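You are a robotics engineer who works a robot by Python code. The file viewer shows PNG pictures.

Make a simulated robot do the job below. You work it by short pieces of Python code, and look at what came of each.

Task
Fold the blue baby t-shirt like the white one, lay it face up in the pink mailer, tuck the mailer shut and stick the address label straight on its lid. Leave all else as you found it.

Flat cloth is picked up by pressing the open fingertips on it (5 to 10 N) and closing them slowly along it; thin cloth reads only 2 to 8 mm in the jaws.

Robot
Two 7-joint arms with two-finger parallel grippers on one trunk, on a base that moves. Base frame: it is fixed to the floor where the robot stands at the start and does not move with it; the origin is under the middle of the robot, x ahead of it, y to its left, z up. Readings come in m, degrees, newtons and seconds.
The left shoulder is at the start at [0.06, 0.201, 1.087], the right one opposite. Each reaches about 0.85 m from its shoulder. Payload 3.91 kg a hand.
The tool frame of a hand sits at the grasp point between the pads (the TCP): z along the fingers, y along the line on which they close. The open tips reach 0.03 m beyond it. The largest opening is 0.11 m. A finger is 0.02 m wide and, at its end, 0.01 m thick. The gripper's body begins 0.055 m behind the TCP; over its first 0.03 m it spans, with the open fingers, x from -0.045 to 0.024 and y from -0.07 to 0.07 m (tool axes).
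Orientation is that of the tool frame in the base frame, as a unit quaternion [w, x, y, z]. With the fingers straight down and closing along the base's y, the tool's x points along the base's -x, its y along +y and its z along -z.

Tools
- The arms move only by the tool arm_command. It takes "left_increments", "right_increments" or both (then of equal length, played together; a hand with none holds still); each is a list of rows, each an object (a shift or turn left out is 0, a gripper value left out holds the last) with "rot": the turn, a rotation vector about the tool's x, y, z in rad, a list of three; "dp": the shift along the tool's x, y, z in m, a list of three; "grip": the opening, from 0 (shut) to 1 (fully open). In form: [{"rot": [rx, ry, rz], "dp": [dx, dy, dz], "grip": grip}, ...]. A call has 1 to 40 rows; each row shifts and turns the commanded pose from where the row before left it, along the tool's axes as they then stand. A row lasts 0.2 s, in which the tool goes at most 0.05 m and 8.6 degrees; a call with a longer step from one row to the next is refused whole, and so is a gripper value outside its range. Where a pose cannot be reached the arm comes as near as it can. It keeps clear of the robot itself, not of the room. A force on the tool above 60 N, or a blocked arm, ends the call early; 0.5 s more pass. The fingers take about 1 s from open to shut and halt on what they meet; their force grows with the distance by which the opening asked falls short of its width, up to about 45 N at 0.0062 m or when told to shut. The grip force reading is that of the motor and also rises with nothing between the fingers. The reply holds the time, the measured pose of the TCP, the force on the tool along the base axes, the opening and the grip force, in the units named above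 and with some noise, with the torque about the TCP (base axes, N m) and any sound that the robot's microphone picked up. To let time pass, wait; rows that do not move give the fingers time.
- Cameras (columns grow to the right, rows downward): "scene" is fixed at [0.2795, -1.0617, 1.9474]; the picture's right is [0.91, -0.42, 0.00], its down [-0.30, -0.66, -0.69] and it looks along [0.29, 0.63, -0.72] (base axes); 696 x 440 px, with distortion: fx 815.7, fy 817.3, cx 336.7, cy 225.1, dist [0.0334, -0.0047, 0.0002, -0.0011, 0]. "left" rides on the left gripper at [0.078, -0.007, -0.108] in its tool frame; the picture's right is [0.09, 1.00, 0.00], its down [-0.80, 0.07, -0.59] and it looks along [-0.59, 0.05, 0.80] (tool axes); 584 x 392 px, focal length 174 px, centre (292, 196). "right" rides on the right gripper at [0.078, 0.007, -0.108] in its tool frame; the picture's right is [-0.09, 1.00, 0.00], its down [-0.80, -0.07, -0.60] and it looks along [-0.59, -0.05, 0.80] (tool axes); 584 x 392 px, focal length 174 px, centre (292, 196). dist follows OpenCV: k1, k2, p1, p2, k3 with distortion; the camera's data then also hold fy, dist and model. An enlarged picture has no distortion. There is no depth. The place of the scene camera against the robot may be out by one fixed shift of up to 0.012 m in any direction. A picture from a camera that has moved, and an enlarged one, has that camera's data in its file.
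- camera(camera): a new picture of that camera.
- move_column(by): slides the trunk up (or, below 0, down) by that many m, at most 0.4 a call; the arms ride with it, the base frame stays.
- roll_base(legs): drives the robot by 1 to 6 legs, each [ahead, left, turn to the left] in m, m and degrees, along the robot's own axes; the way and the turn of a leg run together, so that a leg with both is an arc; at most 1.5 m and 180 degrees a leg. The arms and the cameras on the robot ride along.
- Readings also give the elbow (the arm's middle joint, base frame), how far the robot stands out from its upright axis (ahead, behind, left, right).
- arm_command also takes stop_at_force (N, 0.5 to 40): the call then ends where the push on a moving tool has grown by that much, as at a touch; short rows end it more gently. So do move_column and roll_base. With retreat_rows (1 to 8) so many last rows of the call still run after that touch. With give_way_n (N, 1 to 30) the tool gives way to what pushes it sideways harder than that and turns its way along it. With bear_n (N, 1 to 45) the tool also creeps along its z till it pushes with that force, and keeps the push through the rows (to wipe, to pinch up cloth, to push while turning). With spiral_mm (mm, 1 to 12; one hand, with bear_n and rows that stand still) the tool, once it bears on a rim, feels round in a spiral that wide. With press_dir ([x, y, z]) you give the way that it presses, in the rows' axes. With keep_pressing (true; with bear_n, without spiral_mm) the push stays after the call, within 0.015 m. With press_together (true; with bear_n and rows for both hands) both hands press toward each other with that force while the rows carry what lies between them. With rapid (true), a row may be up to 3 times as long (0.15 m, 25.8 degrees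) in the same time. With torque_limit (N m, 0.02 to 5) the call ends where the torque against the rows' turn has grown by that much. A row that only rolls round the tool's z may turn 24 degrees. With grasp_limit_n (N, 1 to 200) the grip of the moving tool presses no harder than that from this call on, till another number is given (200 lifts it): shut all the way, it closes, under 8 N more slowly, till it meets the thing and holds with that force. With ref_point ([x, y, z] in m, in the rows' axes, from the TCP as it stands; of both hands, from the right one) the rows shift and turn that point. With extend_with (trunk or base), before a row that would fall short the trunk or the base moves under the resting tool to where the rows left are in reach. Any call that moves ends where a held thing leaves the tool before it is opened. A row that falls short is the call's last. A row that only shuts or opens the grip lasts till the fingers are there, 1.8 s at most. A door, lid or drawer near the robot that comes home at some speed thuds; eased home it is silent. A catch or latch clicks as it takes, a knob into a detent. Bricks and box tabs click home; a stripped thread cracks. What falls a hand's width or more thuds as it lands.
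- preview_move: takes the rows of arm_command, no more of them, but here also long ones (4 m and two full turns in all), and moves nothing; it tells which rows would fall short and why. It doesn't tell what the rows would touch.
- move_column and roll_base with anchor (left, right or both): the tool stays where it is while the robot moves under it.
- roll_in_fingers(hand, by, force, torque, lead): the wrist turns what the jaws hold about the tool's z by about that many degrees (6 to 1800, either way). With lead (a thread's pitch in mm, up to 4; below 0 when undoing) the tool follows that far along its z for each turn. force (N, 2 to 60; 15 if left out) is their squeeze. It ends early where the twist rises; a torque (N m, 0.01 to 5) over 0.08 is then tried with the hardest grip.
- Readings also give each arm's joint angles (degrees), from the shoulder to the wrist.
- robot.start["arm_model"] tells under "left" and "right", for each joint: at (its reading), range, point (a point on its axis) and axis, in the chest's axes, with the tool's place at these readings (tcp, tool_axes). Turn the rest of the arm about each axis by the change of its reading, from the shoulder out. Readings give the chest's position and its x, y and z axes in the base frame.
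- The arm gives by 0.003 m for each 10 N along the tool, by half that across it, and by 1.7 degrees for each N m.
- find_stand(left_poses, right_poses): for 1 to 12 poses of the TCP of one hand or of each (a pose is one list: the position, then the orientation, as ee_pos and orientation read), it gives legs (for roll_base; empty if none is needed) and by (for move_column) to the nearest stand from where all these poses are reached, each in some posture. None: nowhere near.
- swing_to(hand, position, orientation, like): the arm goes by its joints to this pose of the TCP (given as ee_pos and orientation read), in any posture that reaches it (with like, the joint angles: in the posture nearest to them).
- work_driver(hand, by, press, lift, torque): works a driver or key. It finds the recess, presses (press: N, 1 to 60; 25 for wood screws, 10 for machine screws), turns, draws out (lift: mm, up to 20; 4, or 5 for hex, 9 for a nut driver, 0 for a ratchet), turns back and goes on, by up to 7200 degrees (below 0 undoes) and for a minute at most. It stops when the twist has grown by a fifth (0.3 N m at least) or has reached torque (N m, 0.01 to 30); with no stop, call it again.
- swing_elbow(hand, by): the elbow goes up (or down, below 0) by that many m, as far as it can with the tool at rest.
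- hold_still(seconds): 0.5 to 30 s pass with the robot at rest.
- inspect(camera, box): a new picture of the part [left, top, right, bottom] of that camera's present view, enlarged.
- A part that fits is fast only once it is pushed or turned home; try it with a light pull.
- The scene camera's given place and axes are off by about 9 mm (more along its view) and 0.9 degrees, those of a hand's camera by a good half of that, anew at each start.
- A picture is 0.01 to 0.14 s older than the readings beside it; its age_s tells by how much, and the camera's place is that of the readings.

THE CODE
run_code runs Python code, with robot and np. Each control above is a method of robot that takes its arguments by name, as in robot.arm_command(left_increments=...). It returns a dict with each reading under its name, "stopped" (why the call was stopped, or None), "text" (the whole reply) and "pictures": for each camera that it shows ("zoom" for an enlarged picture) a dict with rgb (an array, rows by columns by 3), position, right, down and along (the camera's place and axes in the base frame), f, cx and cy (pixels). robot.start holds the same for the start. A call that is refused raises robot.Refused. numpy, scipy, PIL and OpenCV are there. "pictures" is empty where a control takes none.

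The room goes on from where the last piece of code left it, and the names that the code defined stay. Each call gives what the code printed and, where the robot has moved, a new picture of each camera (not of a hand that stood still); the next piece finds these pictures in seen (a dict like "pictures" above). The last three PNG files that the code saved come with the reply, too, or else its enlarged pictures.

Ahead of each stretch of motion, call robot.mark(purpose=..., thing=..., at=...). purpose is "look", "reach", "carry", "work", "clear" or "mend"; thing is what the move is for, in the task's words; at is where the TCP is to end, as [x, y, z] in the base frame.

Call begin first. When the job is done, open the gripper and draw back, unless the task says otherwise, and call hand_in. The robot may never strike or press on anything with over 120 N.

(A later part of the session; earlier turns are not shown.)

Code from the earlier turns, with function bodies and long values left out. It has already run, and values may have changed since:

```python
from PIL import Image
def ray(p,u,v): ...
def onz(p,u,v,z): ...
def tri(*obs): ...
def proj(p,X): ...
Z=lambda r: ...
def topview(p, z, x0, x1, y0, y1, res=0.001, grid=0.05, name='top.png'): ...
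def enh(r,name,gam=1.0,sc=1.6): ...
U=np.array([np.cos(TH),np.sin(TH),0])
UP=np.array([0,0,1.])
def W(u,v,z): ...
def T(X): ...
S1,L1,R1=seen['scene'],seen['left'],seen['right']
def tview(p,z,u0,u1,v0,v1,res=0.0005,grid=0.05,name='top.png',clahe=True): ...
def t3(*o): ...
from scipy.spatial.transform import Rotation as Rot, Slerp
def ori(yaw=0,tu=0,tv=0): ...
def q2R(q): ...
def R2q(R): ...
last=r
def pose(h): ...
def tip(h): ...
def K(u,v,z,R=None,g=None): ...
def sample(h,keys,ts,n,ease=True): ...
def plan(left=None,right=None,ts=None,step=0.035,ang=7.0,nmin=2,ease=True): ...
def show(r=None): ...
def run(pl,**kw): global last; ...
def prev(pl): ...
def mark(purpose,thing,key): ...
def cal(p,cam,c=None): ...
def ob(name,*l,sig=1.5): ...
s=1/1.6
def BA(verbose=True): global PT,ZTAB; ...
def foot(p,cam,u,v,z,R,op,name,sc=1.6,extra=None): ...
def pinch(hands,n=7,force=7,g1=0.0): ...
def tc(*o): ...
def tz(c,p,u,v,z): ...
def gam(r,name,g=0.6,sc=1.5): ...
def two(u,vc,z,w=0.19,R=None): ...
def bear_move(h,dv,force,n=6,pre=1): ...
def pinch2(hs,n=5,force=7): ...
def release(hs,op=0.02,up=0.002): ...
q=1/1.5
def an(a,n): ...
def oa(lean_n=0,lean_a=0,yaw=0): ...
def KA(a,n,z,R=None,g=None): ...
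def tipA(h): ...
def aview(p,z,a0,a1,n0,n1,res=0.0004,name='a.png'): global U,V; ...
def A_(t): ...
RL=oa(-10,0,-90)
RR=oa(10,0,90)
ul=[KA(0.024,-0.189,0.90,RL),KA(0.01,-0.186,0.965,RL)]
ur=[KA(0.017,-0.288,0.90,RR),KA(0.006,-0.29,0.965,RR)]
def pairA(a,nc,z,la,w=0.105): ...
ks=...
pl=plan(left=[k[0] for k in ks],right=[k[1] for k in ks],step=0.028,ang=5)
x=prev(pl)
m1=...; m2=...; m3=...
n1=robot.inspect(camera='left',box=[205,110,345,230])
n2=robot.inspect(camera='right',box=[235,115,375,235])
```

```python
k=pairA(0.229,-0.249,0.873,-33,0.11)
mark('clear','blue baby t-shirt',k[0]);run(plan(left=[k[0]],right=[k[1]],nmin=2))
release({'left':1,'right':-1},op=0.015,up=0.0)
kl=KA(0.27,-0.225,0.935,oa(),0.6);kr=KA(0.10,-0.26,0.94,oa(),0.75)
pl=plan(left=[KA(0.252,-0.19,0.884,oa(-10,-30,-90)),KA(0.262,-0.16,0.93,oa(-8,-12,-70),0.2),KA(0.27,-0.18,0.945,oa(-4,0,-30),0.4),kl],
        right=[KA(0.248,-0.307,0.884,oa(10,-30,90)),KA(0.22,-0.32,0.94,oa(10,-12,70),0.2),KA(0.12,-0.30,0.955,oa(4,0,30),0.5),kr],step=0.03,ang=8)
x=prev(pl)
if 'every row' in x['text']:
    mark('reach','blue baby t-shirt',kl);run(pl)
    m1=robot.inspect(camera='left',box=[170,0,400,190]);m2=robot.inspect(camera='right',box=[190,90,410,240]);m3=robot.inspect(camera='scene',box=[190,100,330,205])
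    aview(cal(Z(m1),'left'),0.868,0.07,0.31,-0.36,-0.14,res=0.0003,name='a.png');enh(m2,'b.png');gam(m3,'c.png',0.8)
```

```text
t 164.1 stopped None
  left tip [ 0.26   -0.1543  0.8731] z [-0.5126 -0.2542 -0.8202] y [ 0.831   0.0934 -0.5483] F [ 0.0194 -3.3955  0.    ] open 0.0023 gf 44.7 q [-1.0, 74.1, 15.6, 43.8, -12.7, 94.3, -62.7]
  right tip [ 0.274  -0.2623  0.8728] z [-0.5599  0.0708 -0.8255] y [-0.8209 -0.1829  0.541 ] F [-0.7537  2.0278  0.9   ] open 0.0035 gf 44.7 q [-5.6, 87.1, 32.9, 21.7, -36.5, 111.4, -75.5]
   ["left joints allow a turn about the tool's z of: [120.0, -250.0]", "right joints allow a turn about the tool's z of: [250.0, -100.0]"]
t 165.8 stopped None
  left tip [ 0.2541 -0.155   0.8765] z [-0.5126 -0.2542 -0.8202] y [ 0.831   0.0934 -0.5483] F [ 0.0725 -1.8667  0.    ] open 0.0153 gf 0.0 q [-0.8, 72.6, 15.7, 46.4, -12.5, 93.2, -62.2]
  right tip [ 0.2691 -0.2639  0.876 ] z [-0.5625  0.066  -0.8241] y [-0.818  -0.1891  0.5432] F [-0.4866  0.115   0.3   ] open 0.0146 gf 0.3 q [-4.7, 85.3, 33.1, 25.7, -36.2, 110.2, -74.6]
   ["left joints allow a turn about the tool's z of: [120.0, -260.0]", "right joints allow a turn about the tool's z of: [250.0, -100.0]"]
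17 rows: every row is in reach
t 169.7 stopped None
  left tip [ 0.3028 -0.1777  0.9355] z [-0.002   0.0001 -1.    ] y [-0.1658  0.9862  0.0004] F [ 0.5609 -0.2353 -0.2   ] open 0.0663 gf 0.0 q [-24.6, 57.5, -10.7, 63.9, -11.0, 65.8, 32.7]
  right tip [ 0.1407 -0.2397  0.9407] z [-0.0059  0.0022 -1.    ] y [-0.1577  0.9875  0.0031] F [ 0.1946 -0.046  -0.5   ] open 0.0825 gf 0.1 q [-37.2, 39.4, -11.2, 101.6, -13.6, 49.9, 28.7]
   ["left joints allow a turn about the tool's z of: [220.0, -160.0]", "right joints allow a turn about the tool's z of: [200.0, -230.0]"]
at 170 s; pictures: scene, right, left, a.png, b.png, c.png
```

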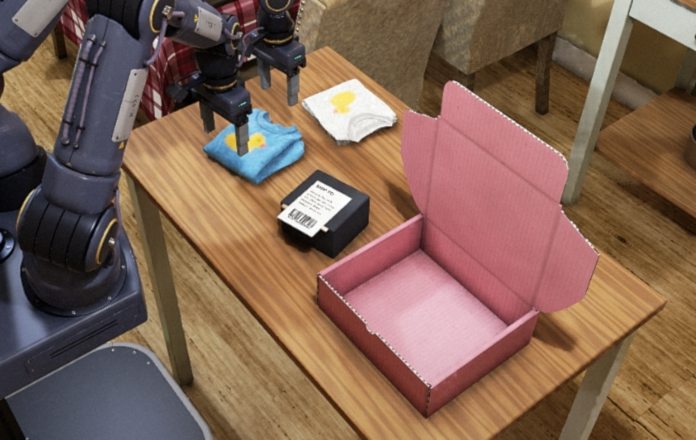

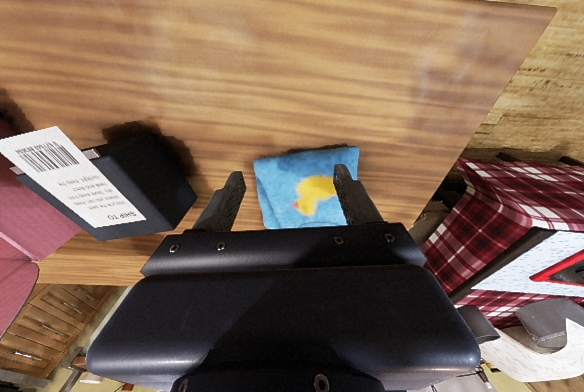

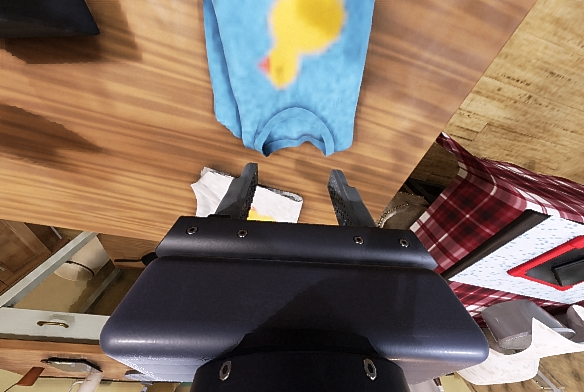

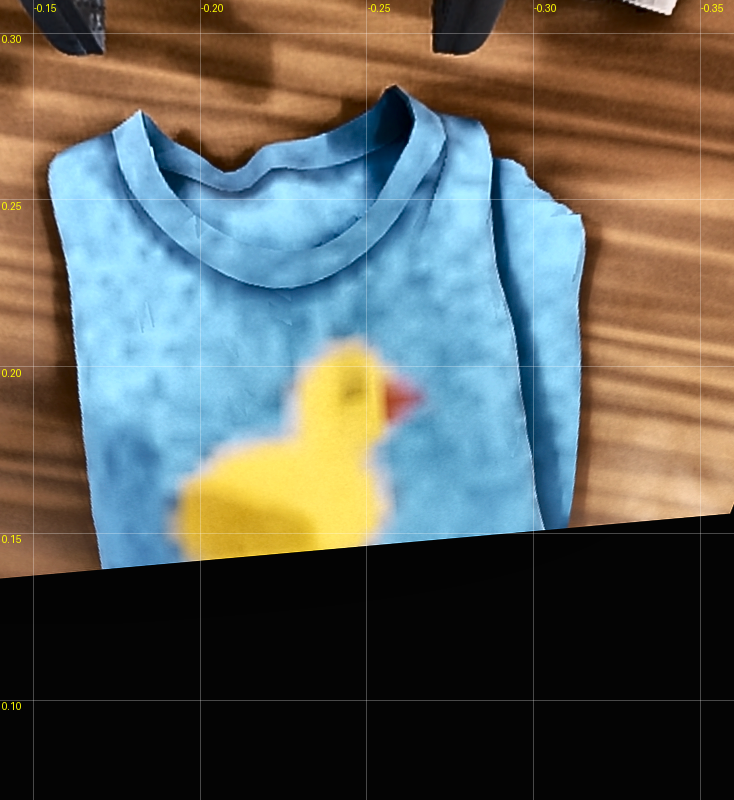

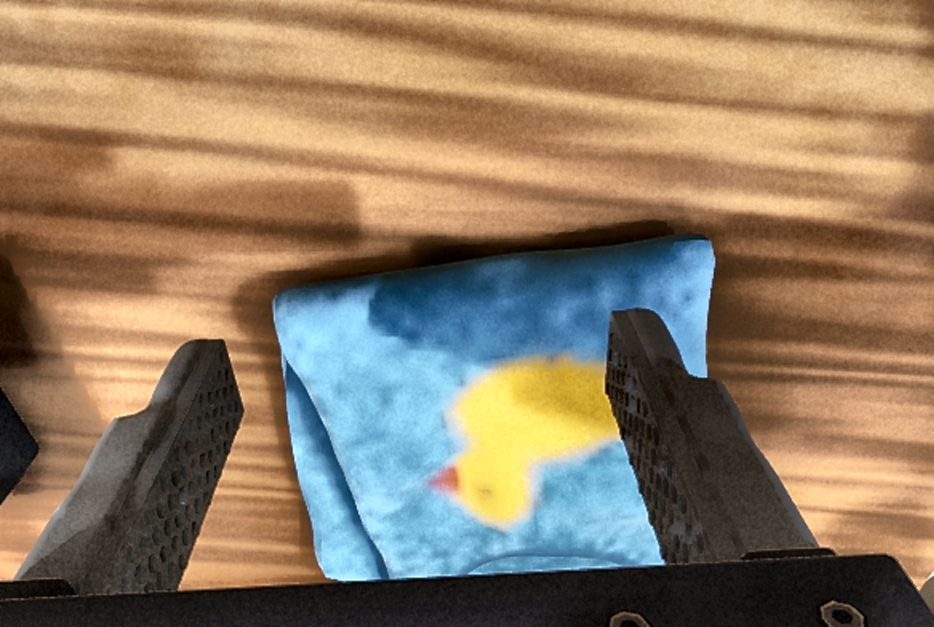

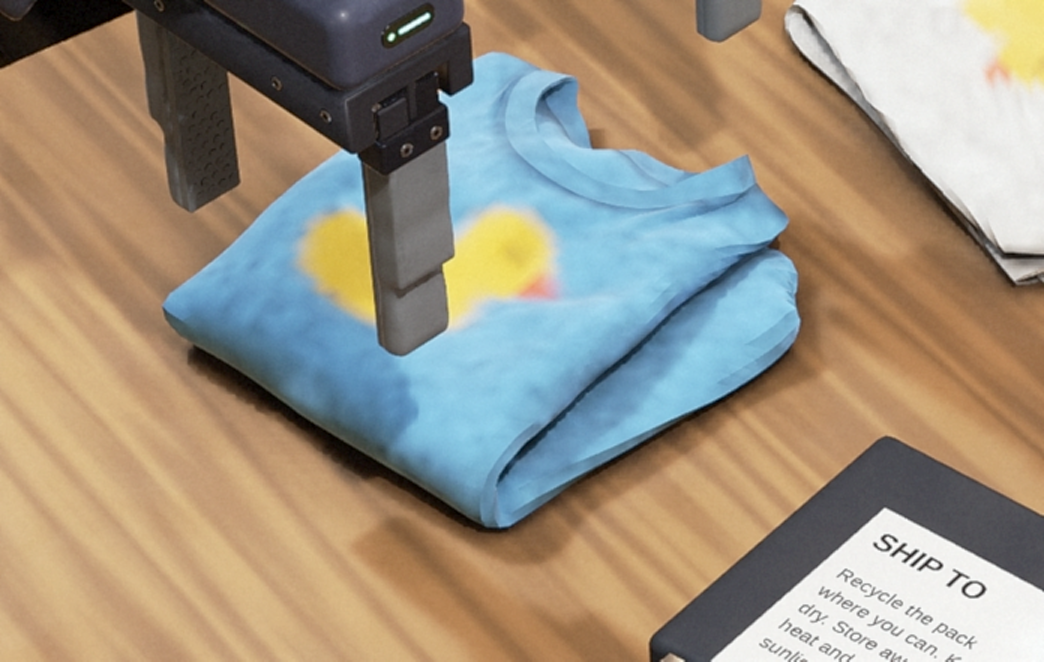

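```python
t,e=tc(('left',seen['left'],243,146),('scene',Z(m3),788*q,222*q));print(A_(t),e)
t,e=tc(('left',seen['left'],351,146),('scene',Z(m3),490*q,55*q));print(A_(t),e)
g=KA(0.248,-0.281,0.869,oa(),0.24)
pl=plan(left=[KA(0.25,-0.279,0.90,oa(),0.24),g],right=[KA(0.07,-0.255,0.93,oa(),0.75),KA(0.06,-0.255,0.925,oa(),0.75)],step=0.02);x=prev(pl)
foot(Z(m1),'left',*an(0.248,-0.281),0.875,oa(),0.026,'a.png')
```

```text
[ 0.2741 -0.2877  0.8661] [0.0006, 0.0006]
[ 0.2628 -0.1562  0.8686] [0.003, 0.003]
7 rows: every row is in reach
at 170 s; pictures: scene, a.png
```

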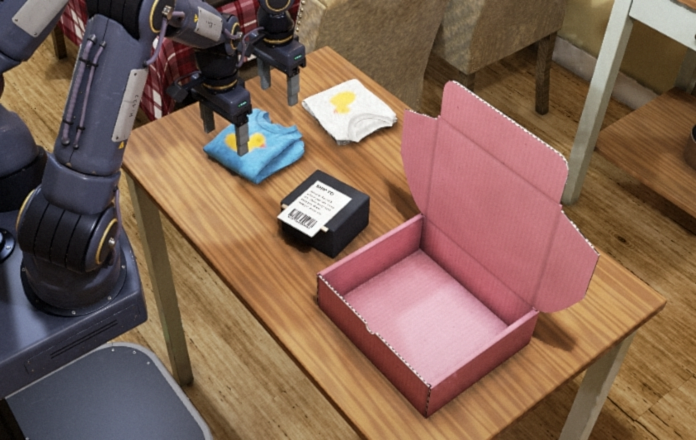

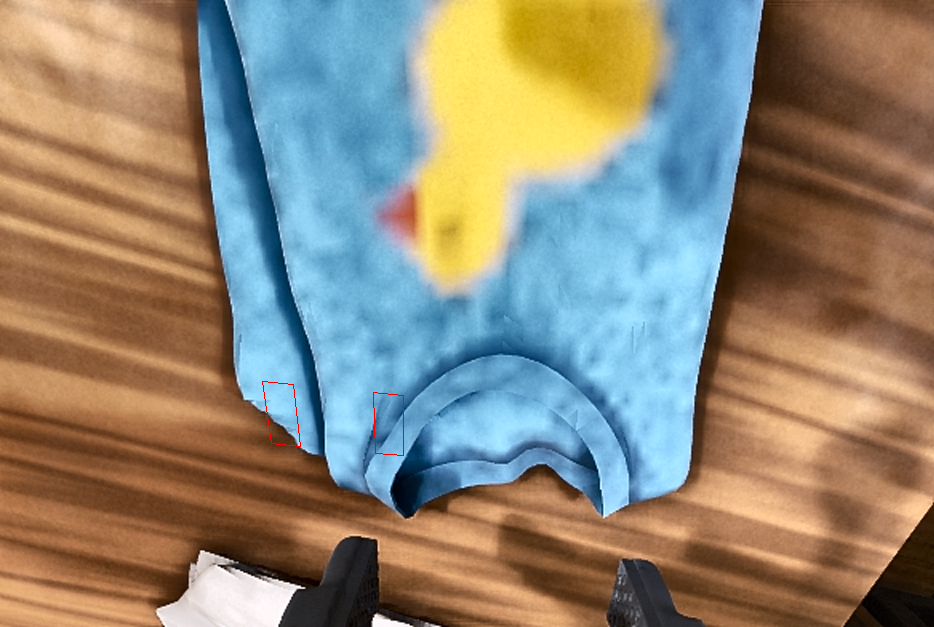

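```python
g=KA(0.265,-0.283,0.862,oa(),0.24)
mark('mend','blue baby t-shirt',g)
run(plan(left=[KA(0.265,-0.281,0.897,oa(),0.24),g],step=0.02))
run({'left_increments':[{'grip':0.12},{'grip':0.0},{}]})
k=KA(0.259,-0.303,0.874)
run(plan(left=[KA(0.263,-0.288,0.882),KA(0.259,-0.303,0.884),k],step=0.012))
m1=robot.inspect(camera='left',box=[230,0,500,200]);m3=robot.inspect(camera='scene',box=[190,100,330,205])
aview(cal(Z(m1),'left'),0.868,0.07,0.31,-0.36,-0.14,res=0.0003,name='a.png');gam(m3,'c.png',0.8)
```

```text
t 171.5 stopped None
  left tip [ 0.3084 -0.2351  0.8616] z [ 0.0001  0.004  -1.    ] y [-0.1596  0.9872  0.0039] F [ 0.6812 -0.161   0.1   ] open 0.0265 gf 0.0 q [-26.5, 69.6, -10.2, 57.4, -10.5, 61.4, 37.1]
  right tip [ 0.1408 -0.2401  0.9409] z [-0.0039  0.0021 -1.    ] y [-0.1596  0.9872  0.0027] F [ 0.2176  0.0513 -0.4   ] open 0.0825 gf 0.0 q [-37.1, 39.3, -11.2, 101.7, -13.7, 49.9, 28.5]
   ["left joints allow a turn about the tool's z of: [230.0, -10.0]"]
t 177.9 stopped None
  left tip [ 0.3081 -0.235   0.8618] z [ 0.004  -0.0001 -1.    ] y [-0.1596  0.9872 -0.0008] F [0.5326 0.0796 0.4   ] open 0.0032 gf 8.0 q [-26.5, 69.4, -10.2, 57.8, -10.5, 61.0, 37.0]
  right tip [ 0.1408 -0.2401  0.9409] z [-0.0039  0.0021 -1.    ] y [-0.1596  0.9872  0.0027] F [ 0.0973 -0.023  -0.2   ] open 0.0825 gf 0.0 q [-37.1, 39.4, -11.1, 101.7, -13.7, 49.9, 28.5]
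   ["left joints allow a turn about the tool's z of: [230.0, -10.0]"]
t 180.0 stopped None
  left tip [ 0.3054 -0.2563  0.8738] z [ 0.004  -0.0001 -1.    ] y [-0.1596  0.9872 -0.0008] F [ 0.4866 -0.115  -0.1   ] open 0.0032 gf 7.6 q [-23.1, 69.6, 2.2, 55.5, -22.7, 64.9, 44.6]
  right tip [ 0.1406 -0.2401  0.9405] z [-0.0039  0.0021 -1.    ] y [-0.1596  0.9872  0.0027] F [ 0.046   0.1946 -0.1   ] open 0.0825 gf 0.0 q [-37.1, 39.4, -11.2, 101.8, -13.7, 49.8, 28.5]
   ["left joints allow a turn about the tool's z of: [230.0, -20.0]"]
at 180 s; pictures: scene, left, a.png, c.png
```

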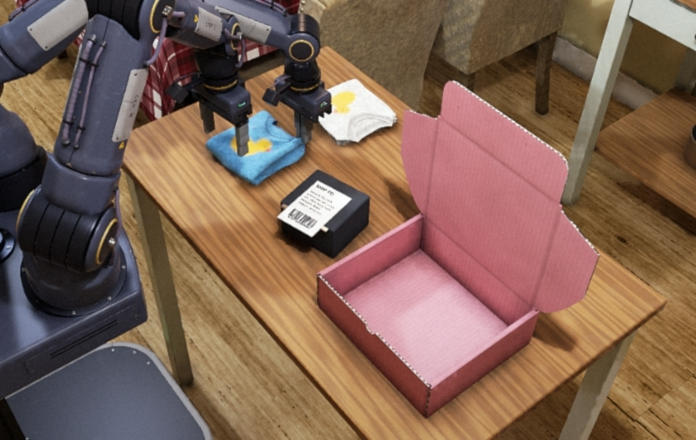

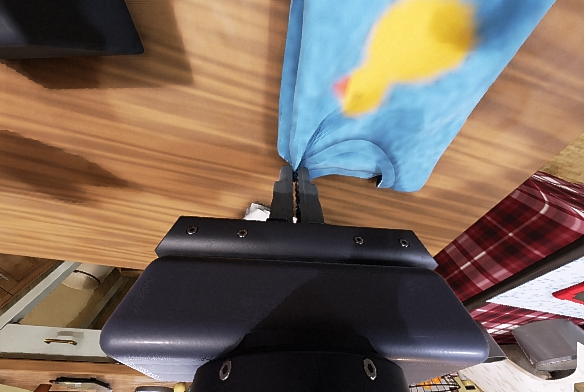

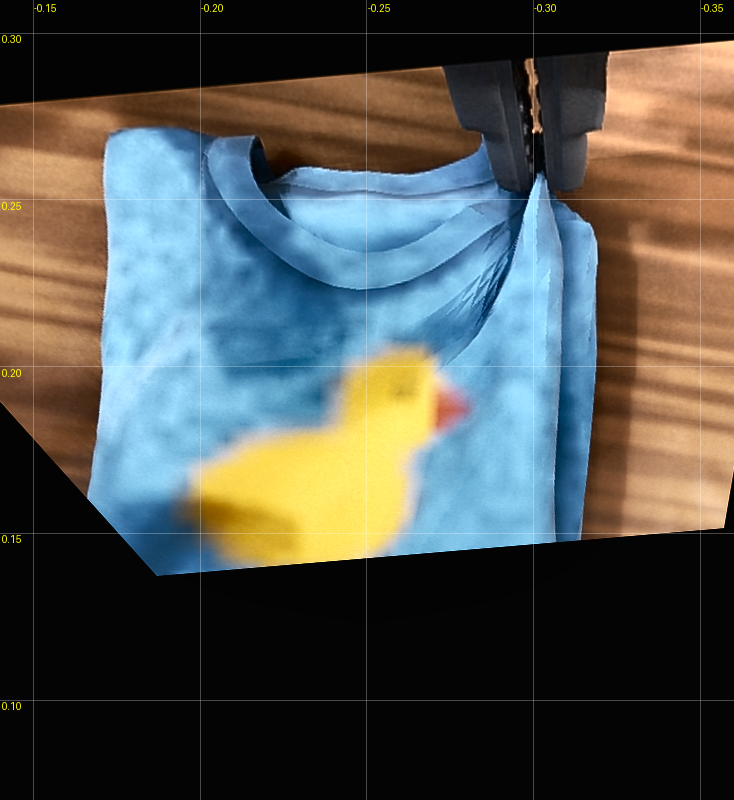

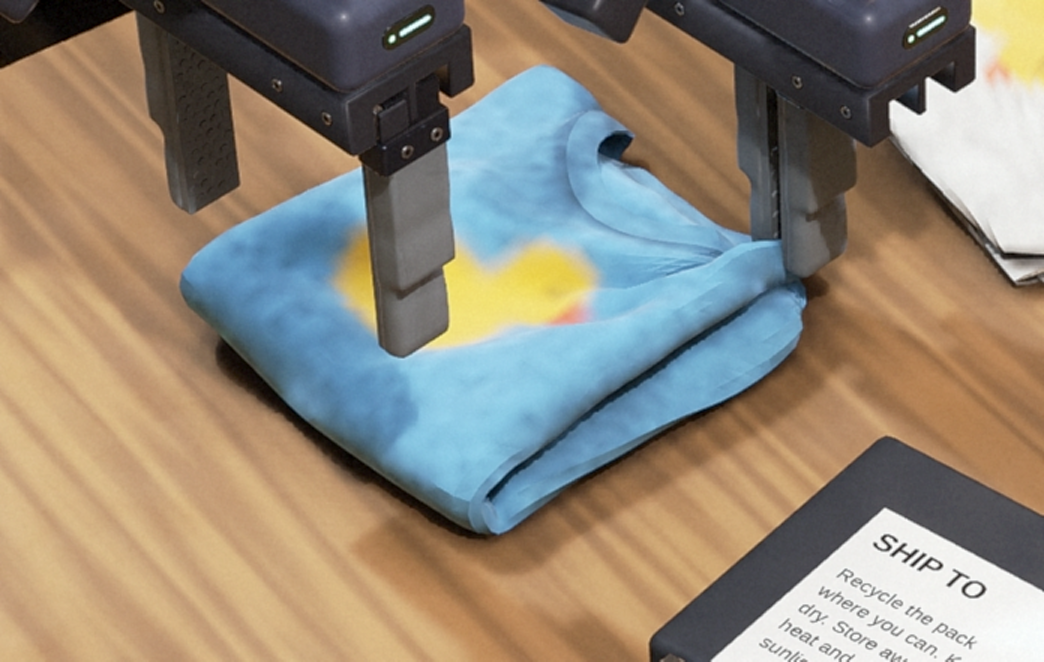

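```python
run(plan(left=[KA(0.257,-0.308,0.869)],nmin=2))
mark('clear','blue baby t-shirt',KA(0.26,-0.1,1.0))
release({'left':1},op=0.02,up=0.0)
kl=KA(0.25,-0.17,0.99,oa(),0.5)
run(plan(left=[KA(0.259,-0.317,0.90,oa(),0.2),KA(0.26,-0.28,0.95,oa(),0.3),kl],step=0.03))
m1=robot.inspect(camera='left',box=[130,0,380,190]);m2=robot.inspect(camera='right',box=[190,90,410,240]);m3=robot.inspect(camera='scene',box=[190,100,330,205])
aview(cal(Z(m1),'left'),0.872,0.07,0.31,-0.36,-0.14,res=0.0003,name='a.png');enh(m2,'b.png');gam(m3,'c.png',0.8)
```

```text
t 180.7 stopped None
  left tip [ 0.3046 -0.2616  0.8695] z [ 0.004  -0.0001 -1.    ] y [-0.1596  0.9872 -0.0008] F [ 0.6069 -0.0407  0.2   ] open 0.0032 gf 8.1 q [-23.5, 70.4, 2.1, 55.0, -22.7, 64.7, 45.0]
  right tip [ 0.1405 -0.2401  0.9405] z [-0.0039  0.0021 -1.    ] y [-0.1596  0.9872  0.0027] F [0.1433 0.1716 0.    ] open 0.0825 gf 0.1 q [-37.1, 39.4, -11.2, 101.8, -13.7, 49.8, 28.5]
   ["left joints allow a turn about the tool's z of: [230.0, 0.0]"]
t 181.9 stopped None
  left tip [ 0.3057 -0.27    0.8686] z [ 0.004  -0.0001 -1.    ] y [-0.1596  0.9872 -0.0008] F [ 0.7042 -0.0637  0.    ] open 0.0202 gf 0.1 q [-22.0, 71.9, 7.2, 53.1, -27.6, 66.4, 47.5]
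  right tip [ 0.1404 -0.2401  0.9403] z [-0.0059  0.0022 -1.    ] y [-0.1615  0.9869  0.0031] F [ 0.0513 -0.2176 -0.3   ] open 0.0825 gf 0.0 q [-37.1, 39.5, -11.2, 101.8, -13.7, 49.7, 28.5]
   ["left joints allow a turn about the tool's z of: [230.0, 0.0]"]
t 184.3 stopped None
  left tip [ 0.2743 -0.1254  0.991 ] z [ 0.0019 -0.0021 -1.    ] y [-0.1639  0.9865 -0.0024] F [ 0.6352 -0.3557 -0.1   ] open 0.0553 gf 0.1 q [-13.2, 45.1, 6.6, 73.0, -25.3, 70.3, 37.8]
  right tip [ 0.1404 -0.2396  0.9405] z [-0.0039  0.0021 -1.    ] y [-0.1596  0.9872  0.0027] F [-0.0973  0.023  -0.3   ] open 0.0825 gf 0.0 q [-37.1, 39.5, -11.2, 101.7, -13.7, 49.8, 28.5]
   ["left joints allow a turn about the tool's z of: [230.0, -180.0]"]
at 184 s; pictures: scene, left, a.png, b.png, c.png
```

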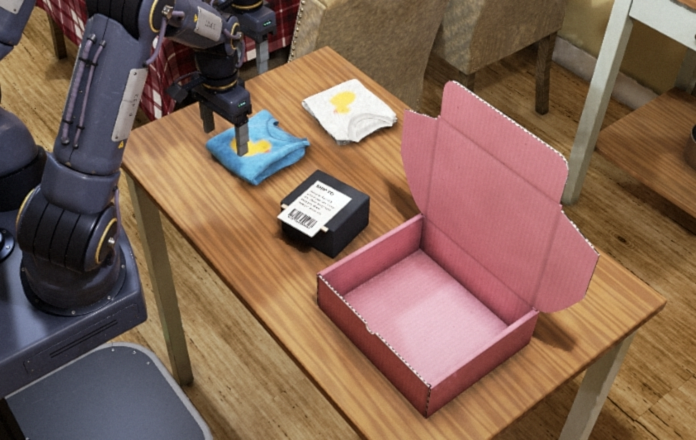

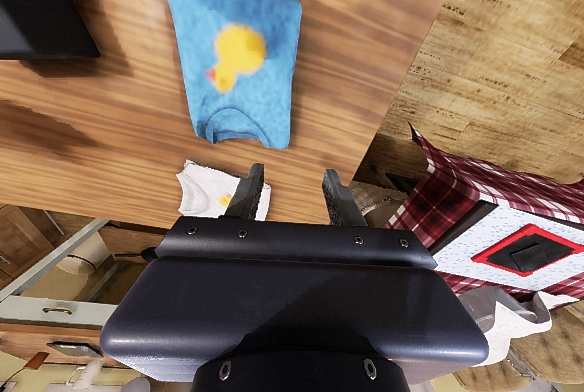

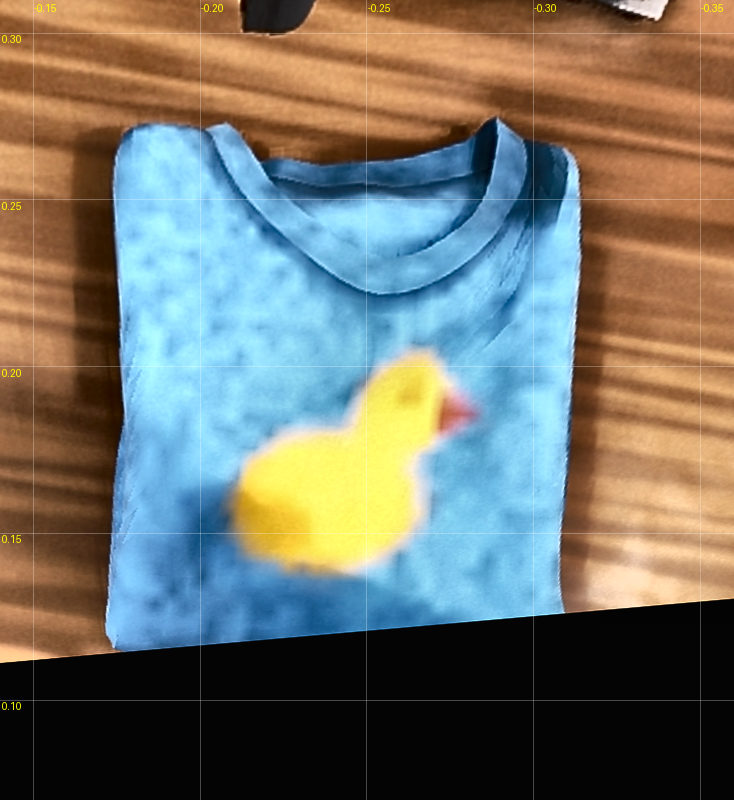

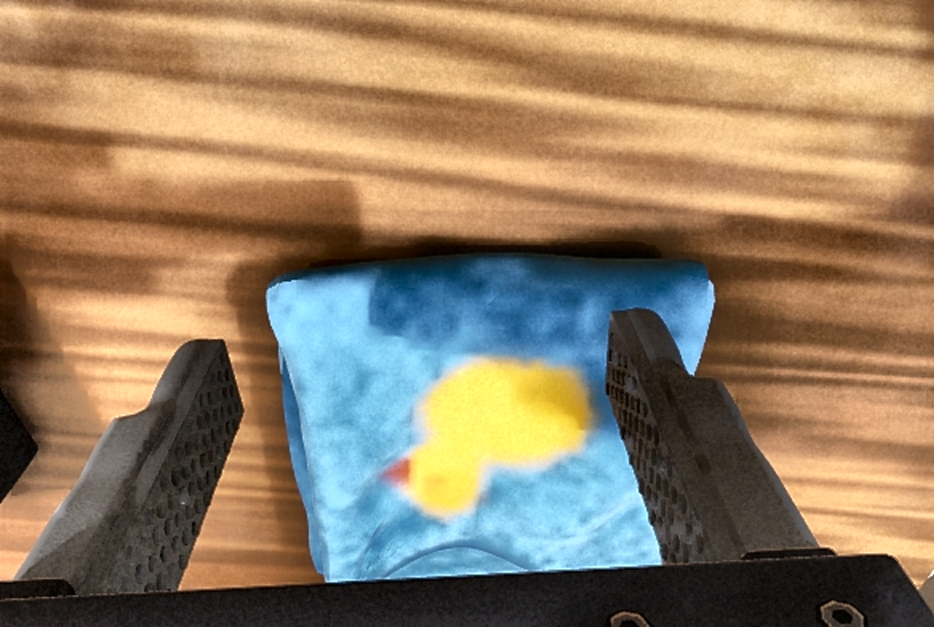

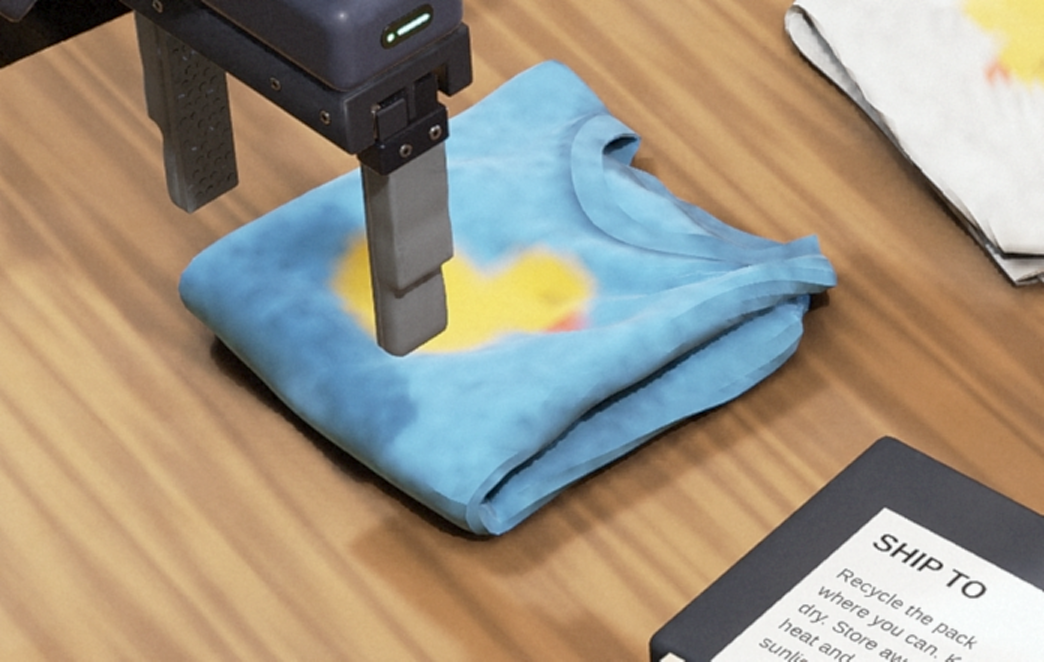

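```python
print('cabinet',[tz('right',R1,u,v,0) for u,v in [(170,215),(130,170),(60,85),(5,15)]])
w1=robot.inspect(camera='scene',box=[390,70,500,170]);w2=robot.inspect(camera='scene',box=[510,140,620,240]);w3=robot.inspect(camera='scene',box=[490,240,610,350]);w4=robot.inspect(camera='scene',box=[380,160,480,270])
def mos(rs,name):
    ims=[Image.fromarray(Z(r)['rgb']) for r in rs];Wd=sum(i.width for i in ims);C=Image.new('RGB',(Wd,max(i.height for i in ims)));x=0
    for i in ims: C.paste(i,(x,0));x+=i.width
    C.save(name)
mos([w1,w2],'a.png');mos([w4,w3],'b.png')
print(T(np.r_[last['robot x, y, heading'][:2],0]))
def Rclamp(lean,yaw=0,side=-90):
    return Rot.from_rotvec(UP*np.radians(yaw)).as_matrix()@ori(side,lean,0)
for dv in (0.5,0.42):
  for lean in (45,60):
    for side in (-90,90):
        pl=plan(left=[K(0.1,-0.27+dv,1.0,Rclamp(20,0,side*0.6)),K(-0.02,-0.27+dv,0.9,Rclamp(lean,0,side)),K(0.0,-0.27+dv,0.856)],step=0.05,ang=8.5)
        print(dv,lean,side,end=' ');prev(pl)
```

```text
cabinet [array([ 0.9796, -1.9647,  0.    ]), array([ 0.4906, -2.0398,  0.    ]), array([-0.0823, -2.0953,  0.    ]), array([-0.3768, -2.1109,  0.    ])]
[-0.28   -0.2155  0.    ]
0.5 45 -90 18 rows: every row is in reach
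0.5 45 90 19 rows: every row is in reach
0.5 60 -90 20 rows: every row is in reach
0.5 60 90 20 rows: every row is in reach
0.42 45 -90 18 rows: every row is in reach
0.42 45 90 16 rows: every row is in reach
0.42 60 -90 20 rows: every row is in reach
0.42 60 90 18 rows: every row is in reach
at 184 s; pictures: scene, a.png, b.png
```

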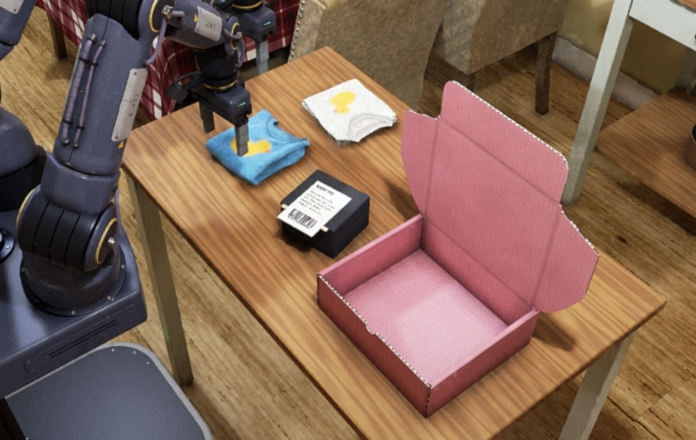

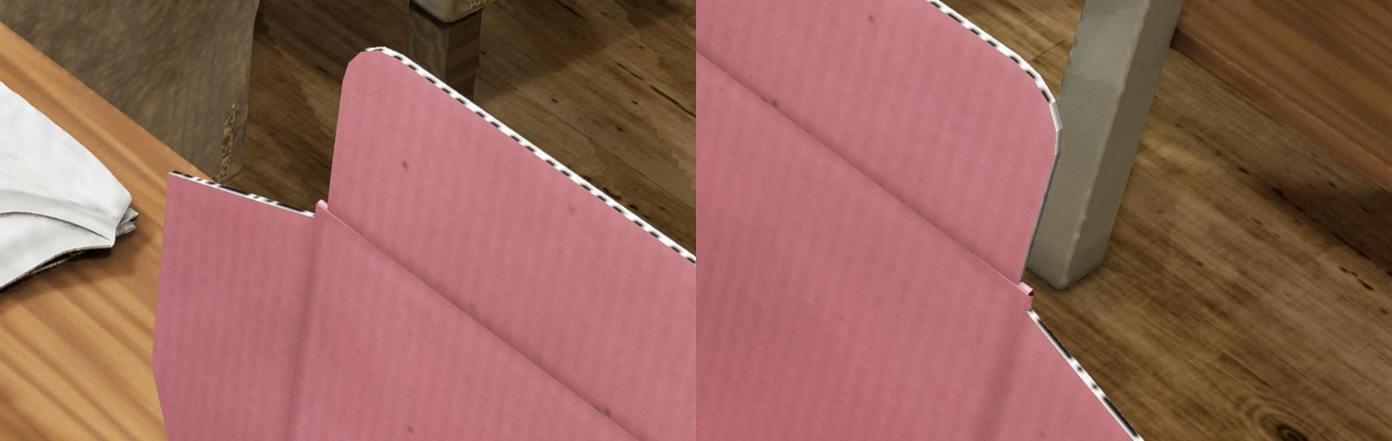

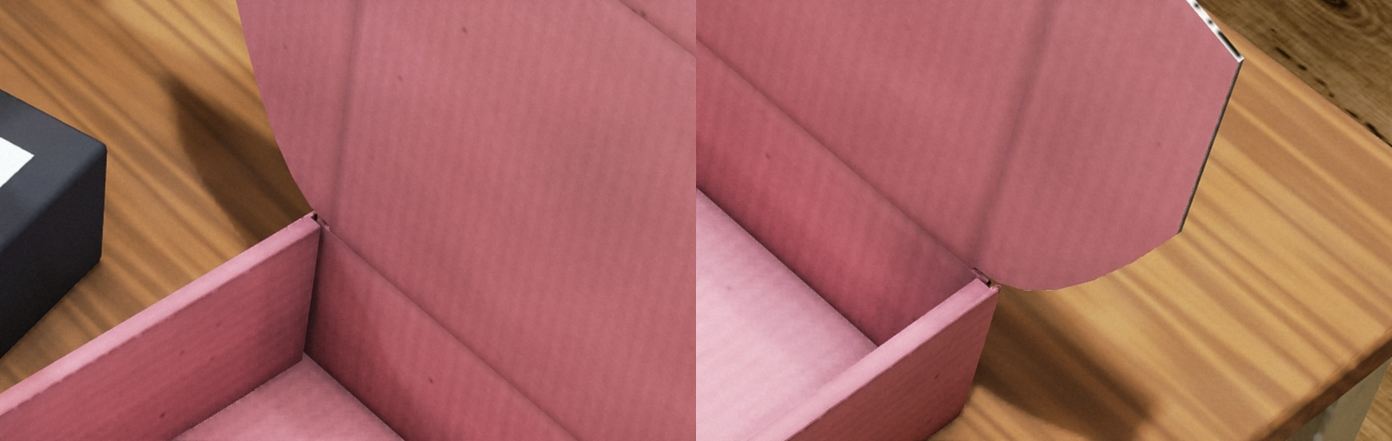

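```python
g=KA(0.158,-0.244,0.8625,oa(),0.78)
mark('reach','blue baby t-shirt',g)
run(plan(right=[KA(0.152,-0.246,0.90,oa(),0.78),g],step=0.02))
run({'right_increments':[{}]*2},bear_n=6)
z=tip('right')[2]
k=K(0.022,-0.262,z,ori(0))
mark('carry','blue baby t-shirt',k)
pl=plan(right=[k],step=0.022)
run(pl,bear_n=5)
m2=robot.inspect(camera='right',box=[170,80,420,240]);m3=robot.inspect(camera='scene',box=[130,115,290,250]);enh(m2,'b.png');gam(m3,'c.png',0.8)
```

```text
t 186.1 stopped None
  left tip [ 0.2743 -0.1258  0.9912] z [ 0.  0. -1.] y [-0.1639  0.9865  0.    ] F [ 0.6812 -0.161  -0.1   ] open 0.0553 gf 0.0 q [-13.3, 45.2, 6.6, 73.0, -25.3, 70.4, 37.9]
  right tip [ 0.197  -0.2148  0.8627] z [ 0.0041  0.0019 -1.    ] y [-0.1678  0.9858  0.0012] F [-0.338  -0.1256  2.    ] open 0.0855 gf 0.1 q [-32.3, 55.5, -10.5, 89.7, -13.4, 44.6, 26.3]
   ["right joints allow a turn about the tool's z of: [200.0, -230.0]"]
t 186.7 stopped None
  left tip [ 0.2744 -0.1258  0.9911] z [ 0.  0. -1.] y [-0.1639  0.9865  0.    ] F [ 0.7785 -0.184  -0.1   ] open 0.0553 gf 0.1 q [-13.3, 45.2, 6.6, 72.9, -25.3, 70.4, 37.9]
  right tip [ 0.1965 -0.2146  0.8619] z [ 0.0041  0.0019 -1.    ] y [-0.1678  0.9858  0.0012] F [ 0.3203 -0.384   2.8   ] open 0.0855 gf 0.1 q [-32.3, 55.5, -10.5, 89.8, -13.4, 44.4, 26.3]
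   ["right joints allow a turn about the tool's z of: [200.0, -230.0]"]
t 189.4 stopped None
  left tip [ 0.2743 -0.1258  0.9911] z [ 0.  0. -1.] y [-0.1639  0.9865  0.    ] F [ 0.6812 -0.161   0.    ] open 0.0553 gf 0.1 q [-13.2, 45.3, 6.6, 72.8, -25.3, 70.5, 37.8]
  right tip [ 0.0227 -0.2615  0.8609] z [ 0.002  -0.0002 -1.    ] y [-0.0044  1.     -0.0002] F [1.3236 0.8174 4.4   ] open 0.0855 gf 0.1 q [-47.5, 41.7, -18.0, 127.7, -12.6, 23.4, 44.7]
   ["right joints allow a turn about the tool's z of: [200.0, -270.0]"]
at 189 s; pictures: scene, right, b.png, c.png
```

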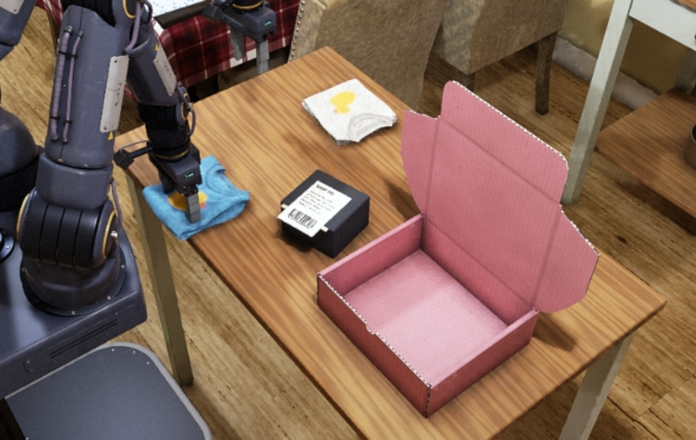

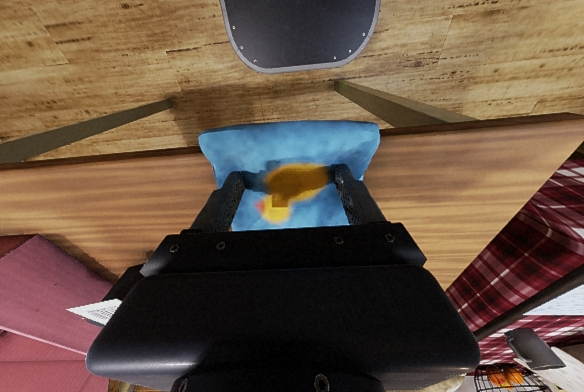

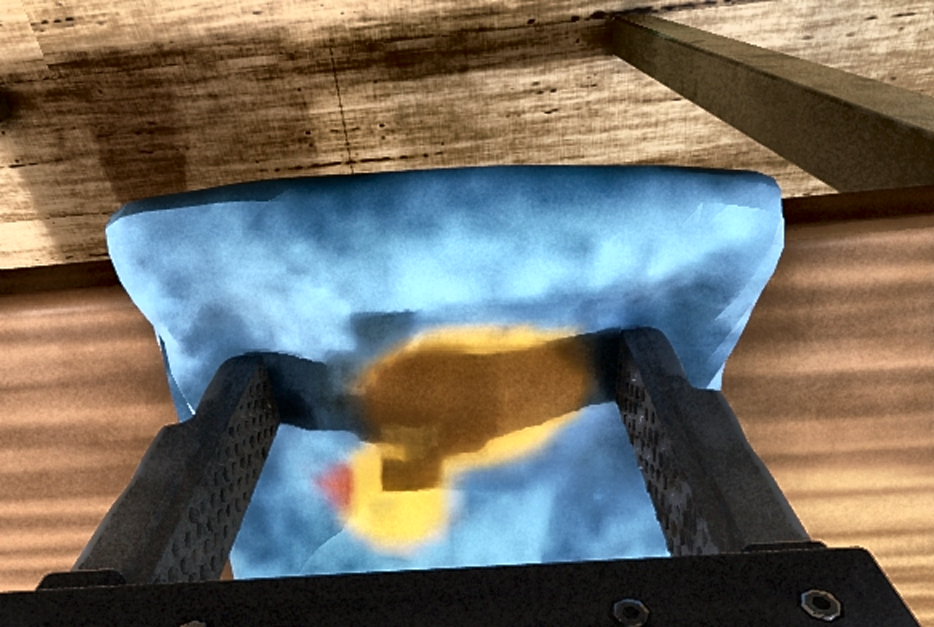

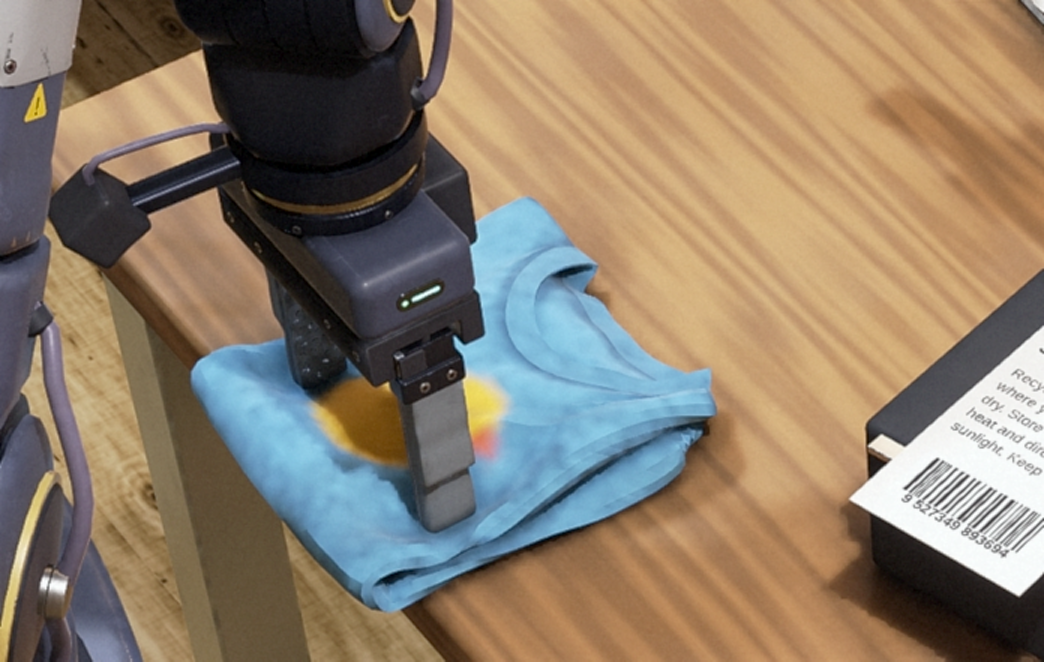

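```python
show()
q=1/1.5
for a,b in [((108,225),(385,598)),((780,190),(193,378))]:
    print(tc(('right',Z(m2),a[0]*s,a[1]*s),('scene',Z(m3),b[0]*q,b[1]*q)))
print('fold mid',tz('right',Z(m2),440*s,170*s,0.864))
print('edge top',[tz('right',Z(m2),u*s,v*s,0.851) for u,v in [(0,293),(110,286),(790,226),(930,213)]])
print('edge low',[tz('right',Z(m2),u*s,v*s,0.83) for u,v in [(0,269),(110,262),(790,199),(930,186)]])
print('hinge',tz('scene',Z(w4),316,216,0.93),tz('scene',Z(w3),993-696,286,0.93))
import glob;print(sorted(glob.glob('pics/*'))[-12:])
```

```text
t 189.4 stopped None
  left tip [ 0.2743 -0.1258  0.9911] z [ 0.  0. -1.] y [-0.1639  0.9865  0.    ] F [ 0.6812 -0.161   0.    ] open 0.0553 gf 0.1 q [-13.2, 45.3, 6.6, 72.8, -25.3, 70.5, 37.8]
  right tip [ 0.0227 -0.2615  0.8609] z [ 0.002  -0.0002 -1.    ] y [-0.0044  1.     -0.0002] F [1.3236 0.8174 4.4   ] open 0.0855 gf 0.1 q [-47.5, 41.7, -18.0, 127.7, -12.6, 23.4, 44.7]
   ["right joints allow a turn about the tool's z of: [200.0, -270.0]"]
(array([-0.0169, -0.3329,  0.8606]), [0.0018, 0.0018])
(array([-0.0167, -0.1913,  0.8648]), [0.0007, 0.0007])
fold mid [-0.0251 -0.2598  0.864 ]
edge top [array([-0.0019, -0.3711,  0.851 ]), array([-0.0016, -0.3433,  0.851 ]), array([-0.0035, -0.1809,  0.851 ]), array([-0.004 , -0.1498,  0.851 ])]
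edge low [array([-0.0009, -0.3839,  0.83  ]), array([-0.0004, -0.353 ,  0.83  ]), array([-0.0029, -0.1724,  0.83  ]), array([-0.0034, -0.1377,  0.83  ])]
hinge [ 0.3192 -0.5956  0.93  ] [ 0.3217 -0.8626  0.93  ]
['pics/248_scene.json', 'pics/248_scene.png', 'pics/252_zoom.json', 'pics/252_zoom.png', 'pics/253_zoom.json', 'pics/253_zoom.png', 'pics/254_left.json', 'pics/254_left.png', 'pics/254_right.json', 'pics/254_right.png', 'pics/254_scene.json', 'pics/254_scene.png']
at 189 s; pictures: none, as the robot has not moved
```

```python
mark('carry','blue baby t-shirt',K(0.012,-0.262,0.861))
p,R=pose('right');d=R.T@(-0.011*U)/2
run({'right_increments':[{'dp':d.tolist()}]*2})
kl=K(0.05,-0.19,0.99,ori(-80,10,0),0.55);kr=K(0.06,-0.47,1.06,ori(0),0.6)
pl=plan(left=[K(0.24,-0.125,0.995,ori(0)),K(0.13,-0.13,1.0,ori(-45,3,0)),kl],right=[K(0.013,-0.263,0.91,None),K(0.04,-0.38,1.02,ori(0),0.7),kr],ts=[2.5,8,13],step=0.035,ang=8)
x=prev(pl)
if 'every row' in x['text']:
    mark('reach','blue baby t-shirt',kl);run(pl)
    last=robot.roll_base(legs=[[0.0,-0.50,0.0]],anchor='left');show()
    print(T(np.r_[last['robot x, y, heading'][:2],0]),last['robot x, y, heading'])
```

```text
t 190.3 stopped None
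  left tip [ 0.2744 -0.1258  0.9911] z [ 0.  0. -1.] y [-0.1639  0.9865  0.    ] F [ 0.6582 -0.2584 -0.1   ] open 0.0553 gf 0.1 q [-13.2, 45.3, 6.6, 72.8, -25.3, 70.5, 37.8]
  right tip [ 0.0118 -0.2618  0.8608] z [ 0.  0. -1.] y [-0.0024  1.      0.    ] F [1.4262 0.3822 4.8   ] open 0.0855 gf 0.1 q [-49.0, 41.4, -18.2, 129.5, -12.3, 22.4, 45.8]
   ["right joints allow a turn about the tool's z of: [200.0, -270.0]"]
18 rows: every row is in reach
t 195.3 stopped None
  left tip [ 0.0506 -0.1913  0.9894] z [ 0.1706  0.0023 -0.9853] y [0.97   0.1755 0.1683] F [0.8706 0.2052 0.    ] open 0.0612 gf 0.0 q [-18.8, 23.7, 28.1, 121.5, -41.4, 53.4, -6.1]
  right tip [ 0.0601 -0.4695  1.0586] z [-0.0042 -0.0015 -1.    ] y [ 0.0015  1.     -0.0015] F [ 0.1946 -0.046  -0.1   ] open 0.0666 gf 0.2 q [-36.5, -0.9, -31.3, 114.8, -22.0, 69.6, 13.9]
   ["left joints allow a turn about the tool's z of: [190.0, -240.0]", "right joints allow a turn about the tool's z of: [150.0, -180.0]"]
t 205.8 stopped None
  left tip [ 0.0482 -0.1881  0.9889] z [ 0.1706  0.0029 -0.9853] y [0.9687 0.1825 0.1682] F [1.0422 0.0619 0.1   ] open 0.0612 gf 0.0 q [35.4, 8.7, -14.8, 99.8, -3.8, 50.1, -129.4]
  right tip [ 0.064  -0.9659  1.0589] z [-0.0042 -0.0015 -1.    ] y [-0.0044  1.     -0.0015] F [-0.2973  0.4813  0.2   ] open 0.0666 gf 0.1 q [-36.5, -0.9, -31.3, 114.8, -22.0, 69.6, 13.9]
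[-0.2759 -0.7188  0.    ] [0.2779, -0.478, 13.8]
at 206 s; pictures: scene, right, left
```

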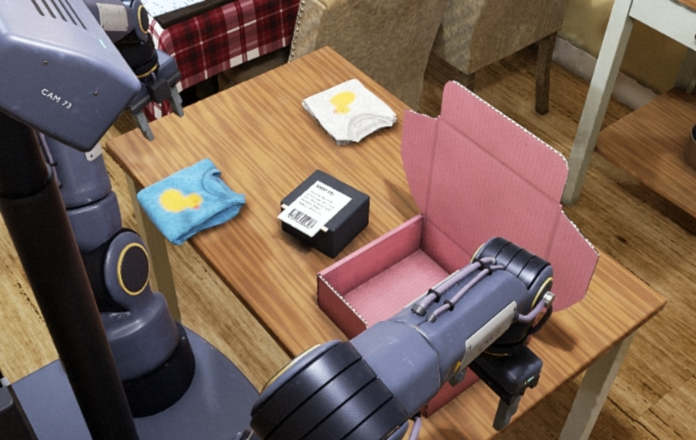

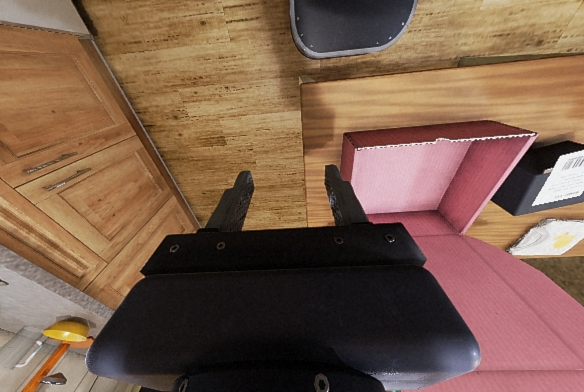

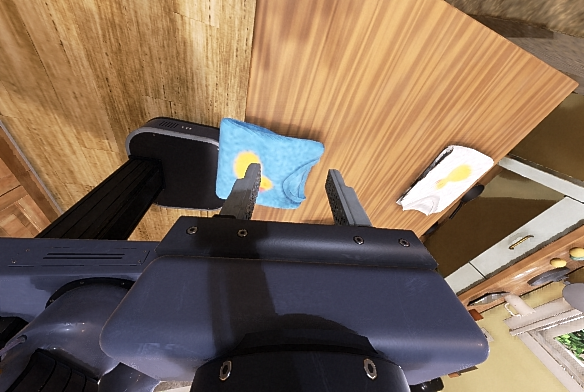

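```python
S2,L2,R2=seen['scene'],seen['left'],seen['right']
p1=robot.inspect(camera='left',box=[190,100,360,225]);p2=robot.inspect(camera='scene',box=[125,145,265,255])
p3=robot.inspect(camera='right',box=[330,105,550,255]);p4=robot.inspect(camera='right',box=[380,215,584,392])
tview(cal(Z(p1),'left'),0.868,-0.08,0.18,-0.38,-0.14,res=0.0004,name='a.png')
print('edge',[tz('left',L2,u,v,0.851) for u,v in [(257,0),(246,115)]])
for a,b in [((224,118),(139,196)),((217,196),(177,241))]: print(tc(('left',L2,*a),('scene',S2,*b)))
RC=ori(-90,60,0)
pl=plan(left=[K(-0.035,-0.245,0.93,ori(-88,42,0)),K(-0.05,-0.262,0.868,RC),K(-0.005,-0.262,0.857),K(0.0,-0.262,0.9),K(0.03,-0.30,1.08,ori(-90,45,0)),K(0.1,-0.55,1.11),K(0.26,-0.73,1.09,ori(-90,35,0)),K(0.26,-0.73,1.0),K(0.15,-0.73,0.9,ori(-90,30,0))],step=0.05,ang=8.5)
prev(pl)
mos([p3,p4],'b.png');gam(p2,'c.png',0.8,1.2)
```

```text
edge [array([-0.0037, -0.0669,  0.851 ]), array([-0.0014, -0.1825,  0.851 ])]
(array([-0.028 , -0.1913,  0.8606]), [0.0016, 0.0016])
(array([-0.031 , -0.3327,  0.859 ]), [0.0046, 0.0046])
42 rows: every row is in reach
at 206 s; pictures: scene, a.png, b.png, c.png
```

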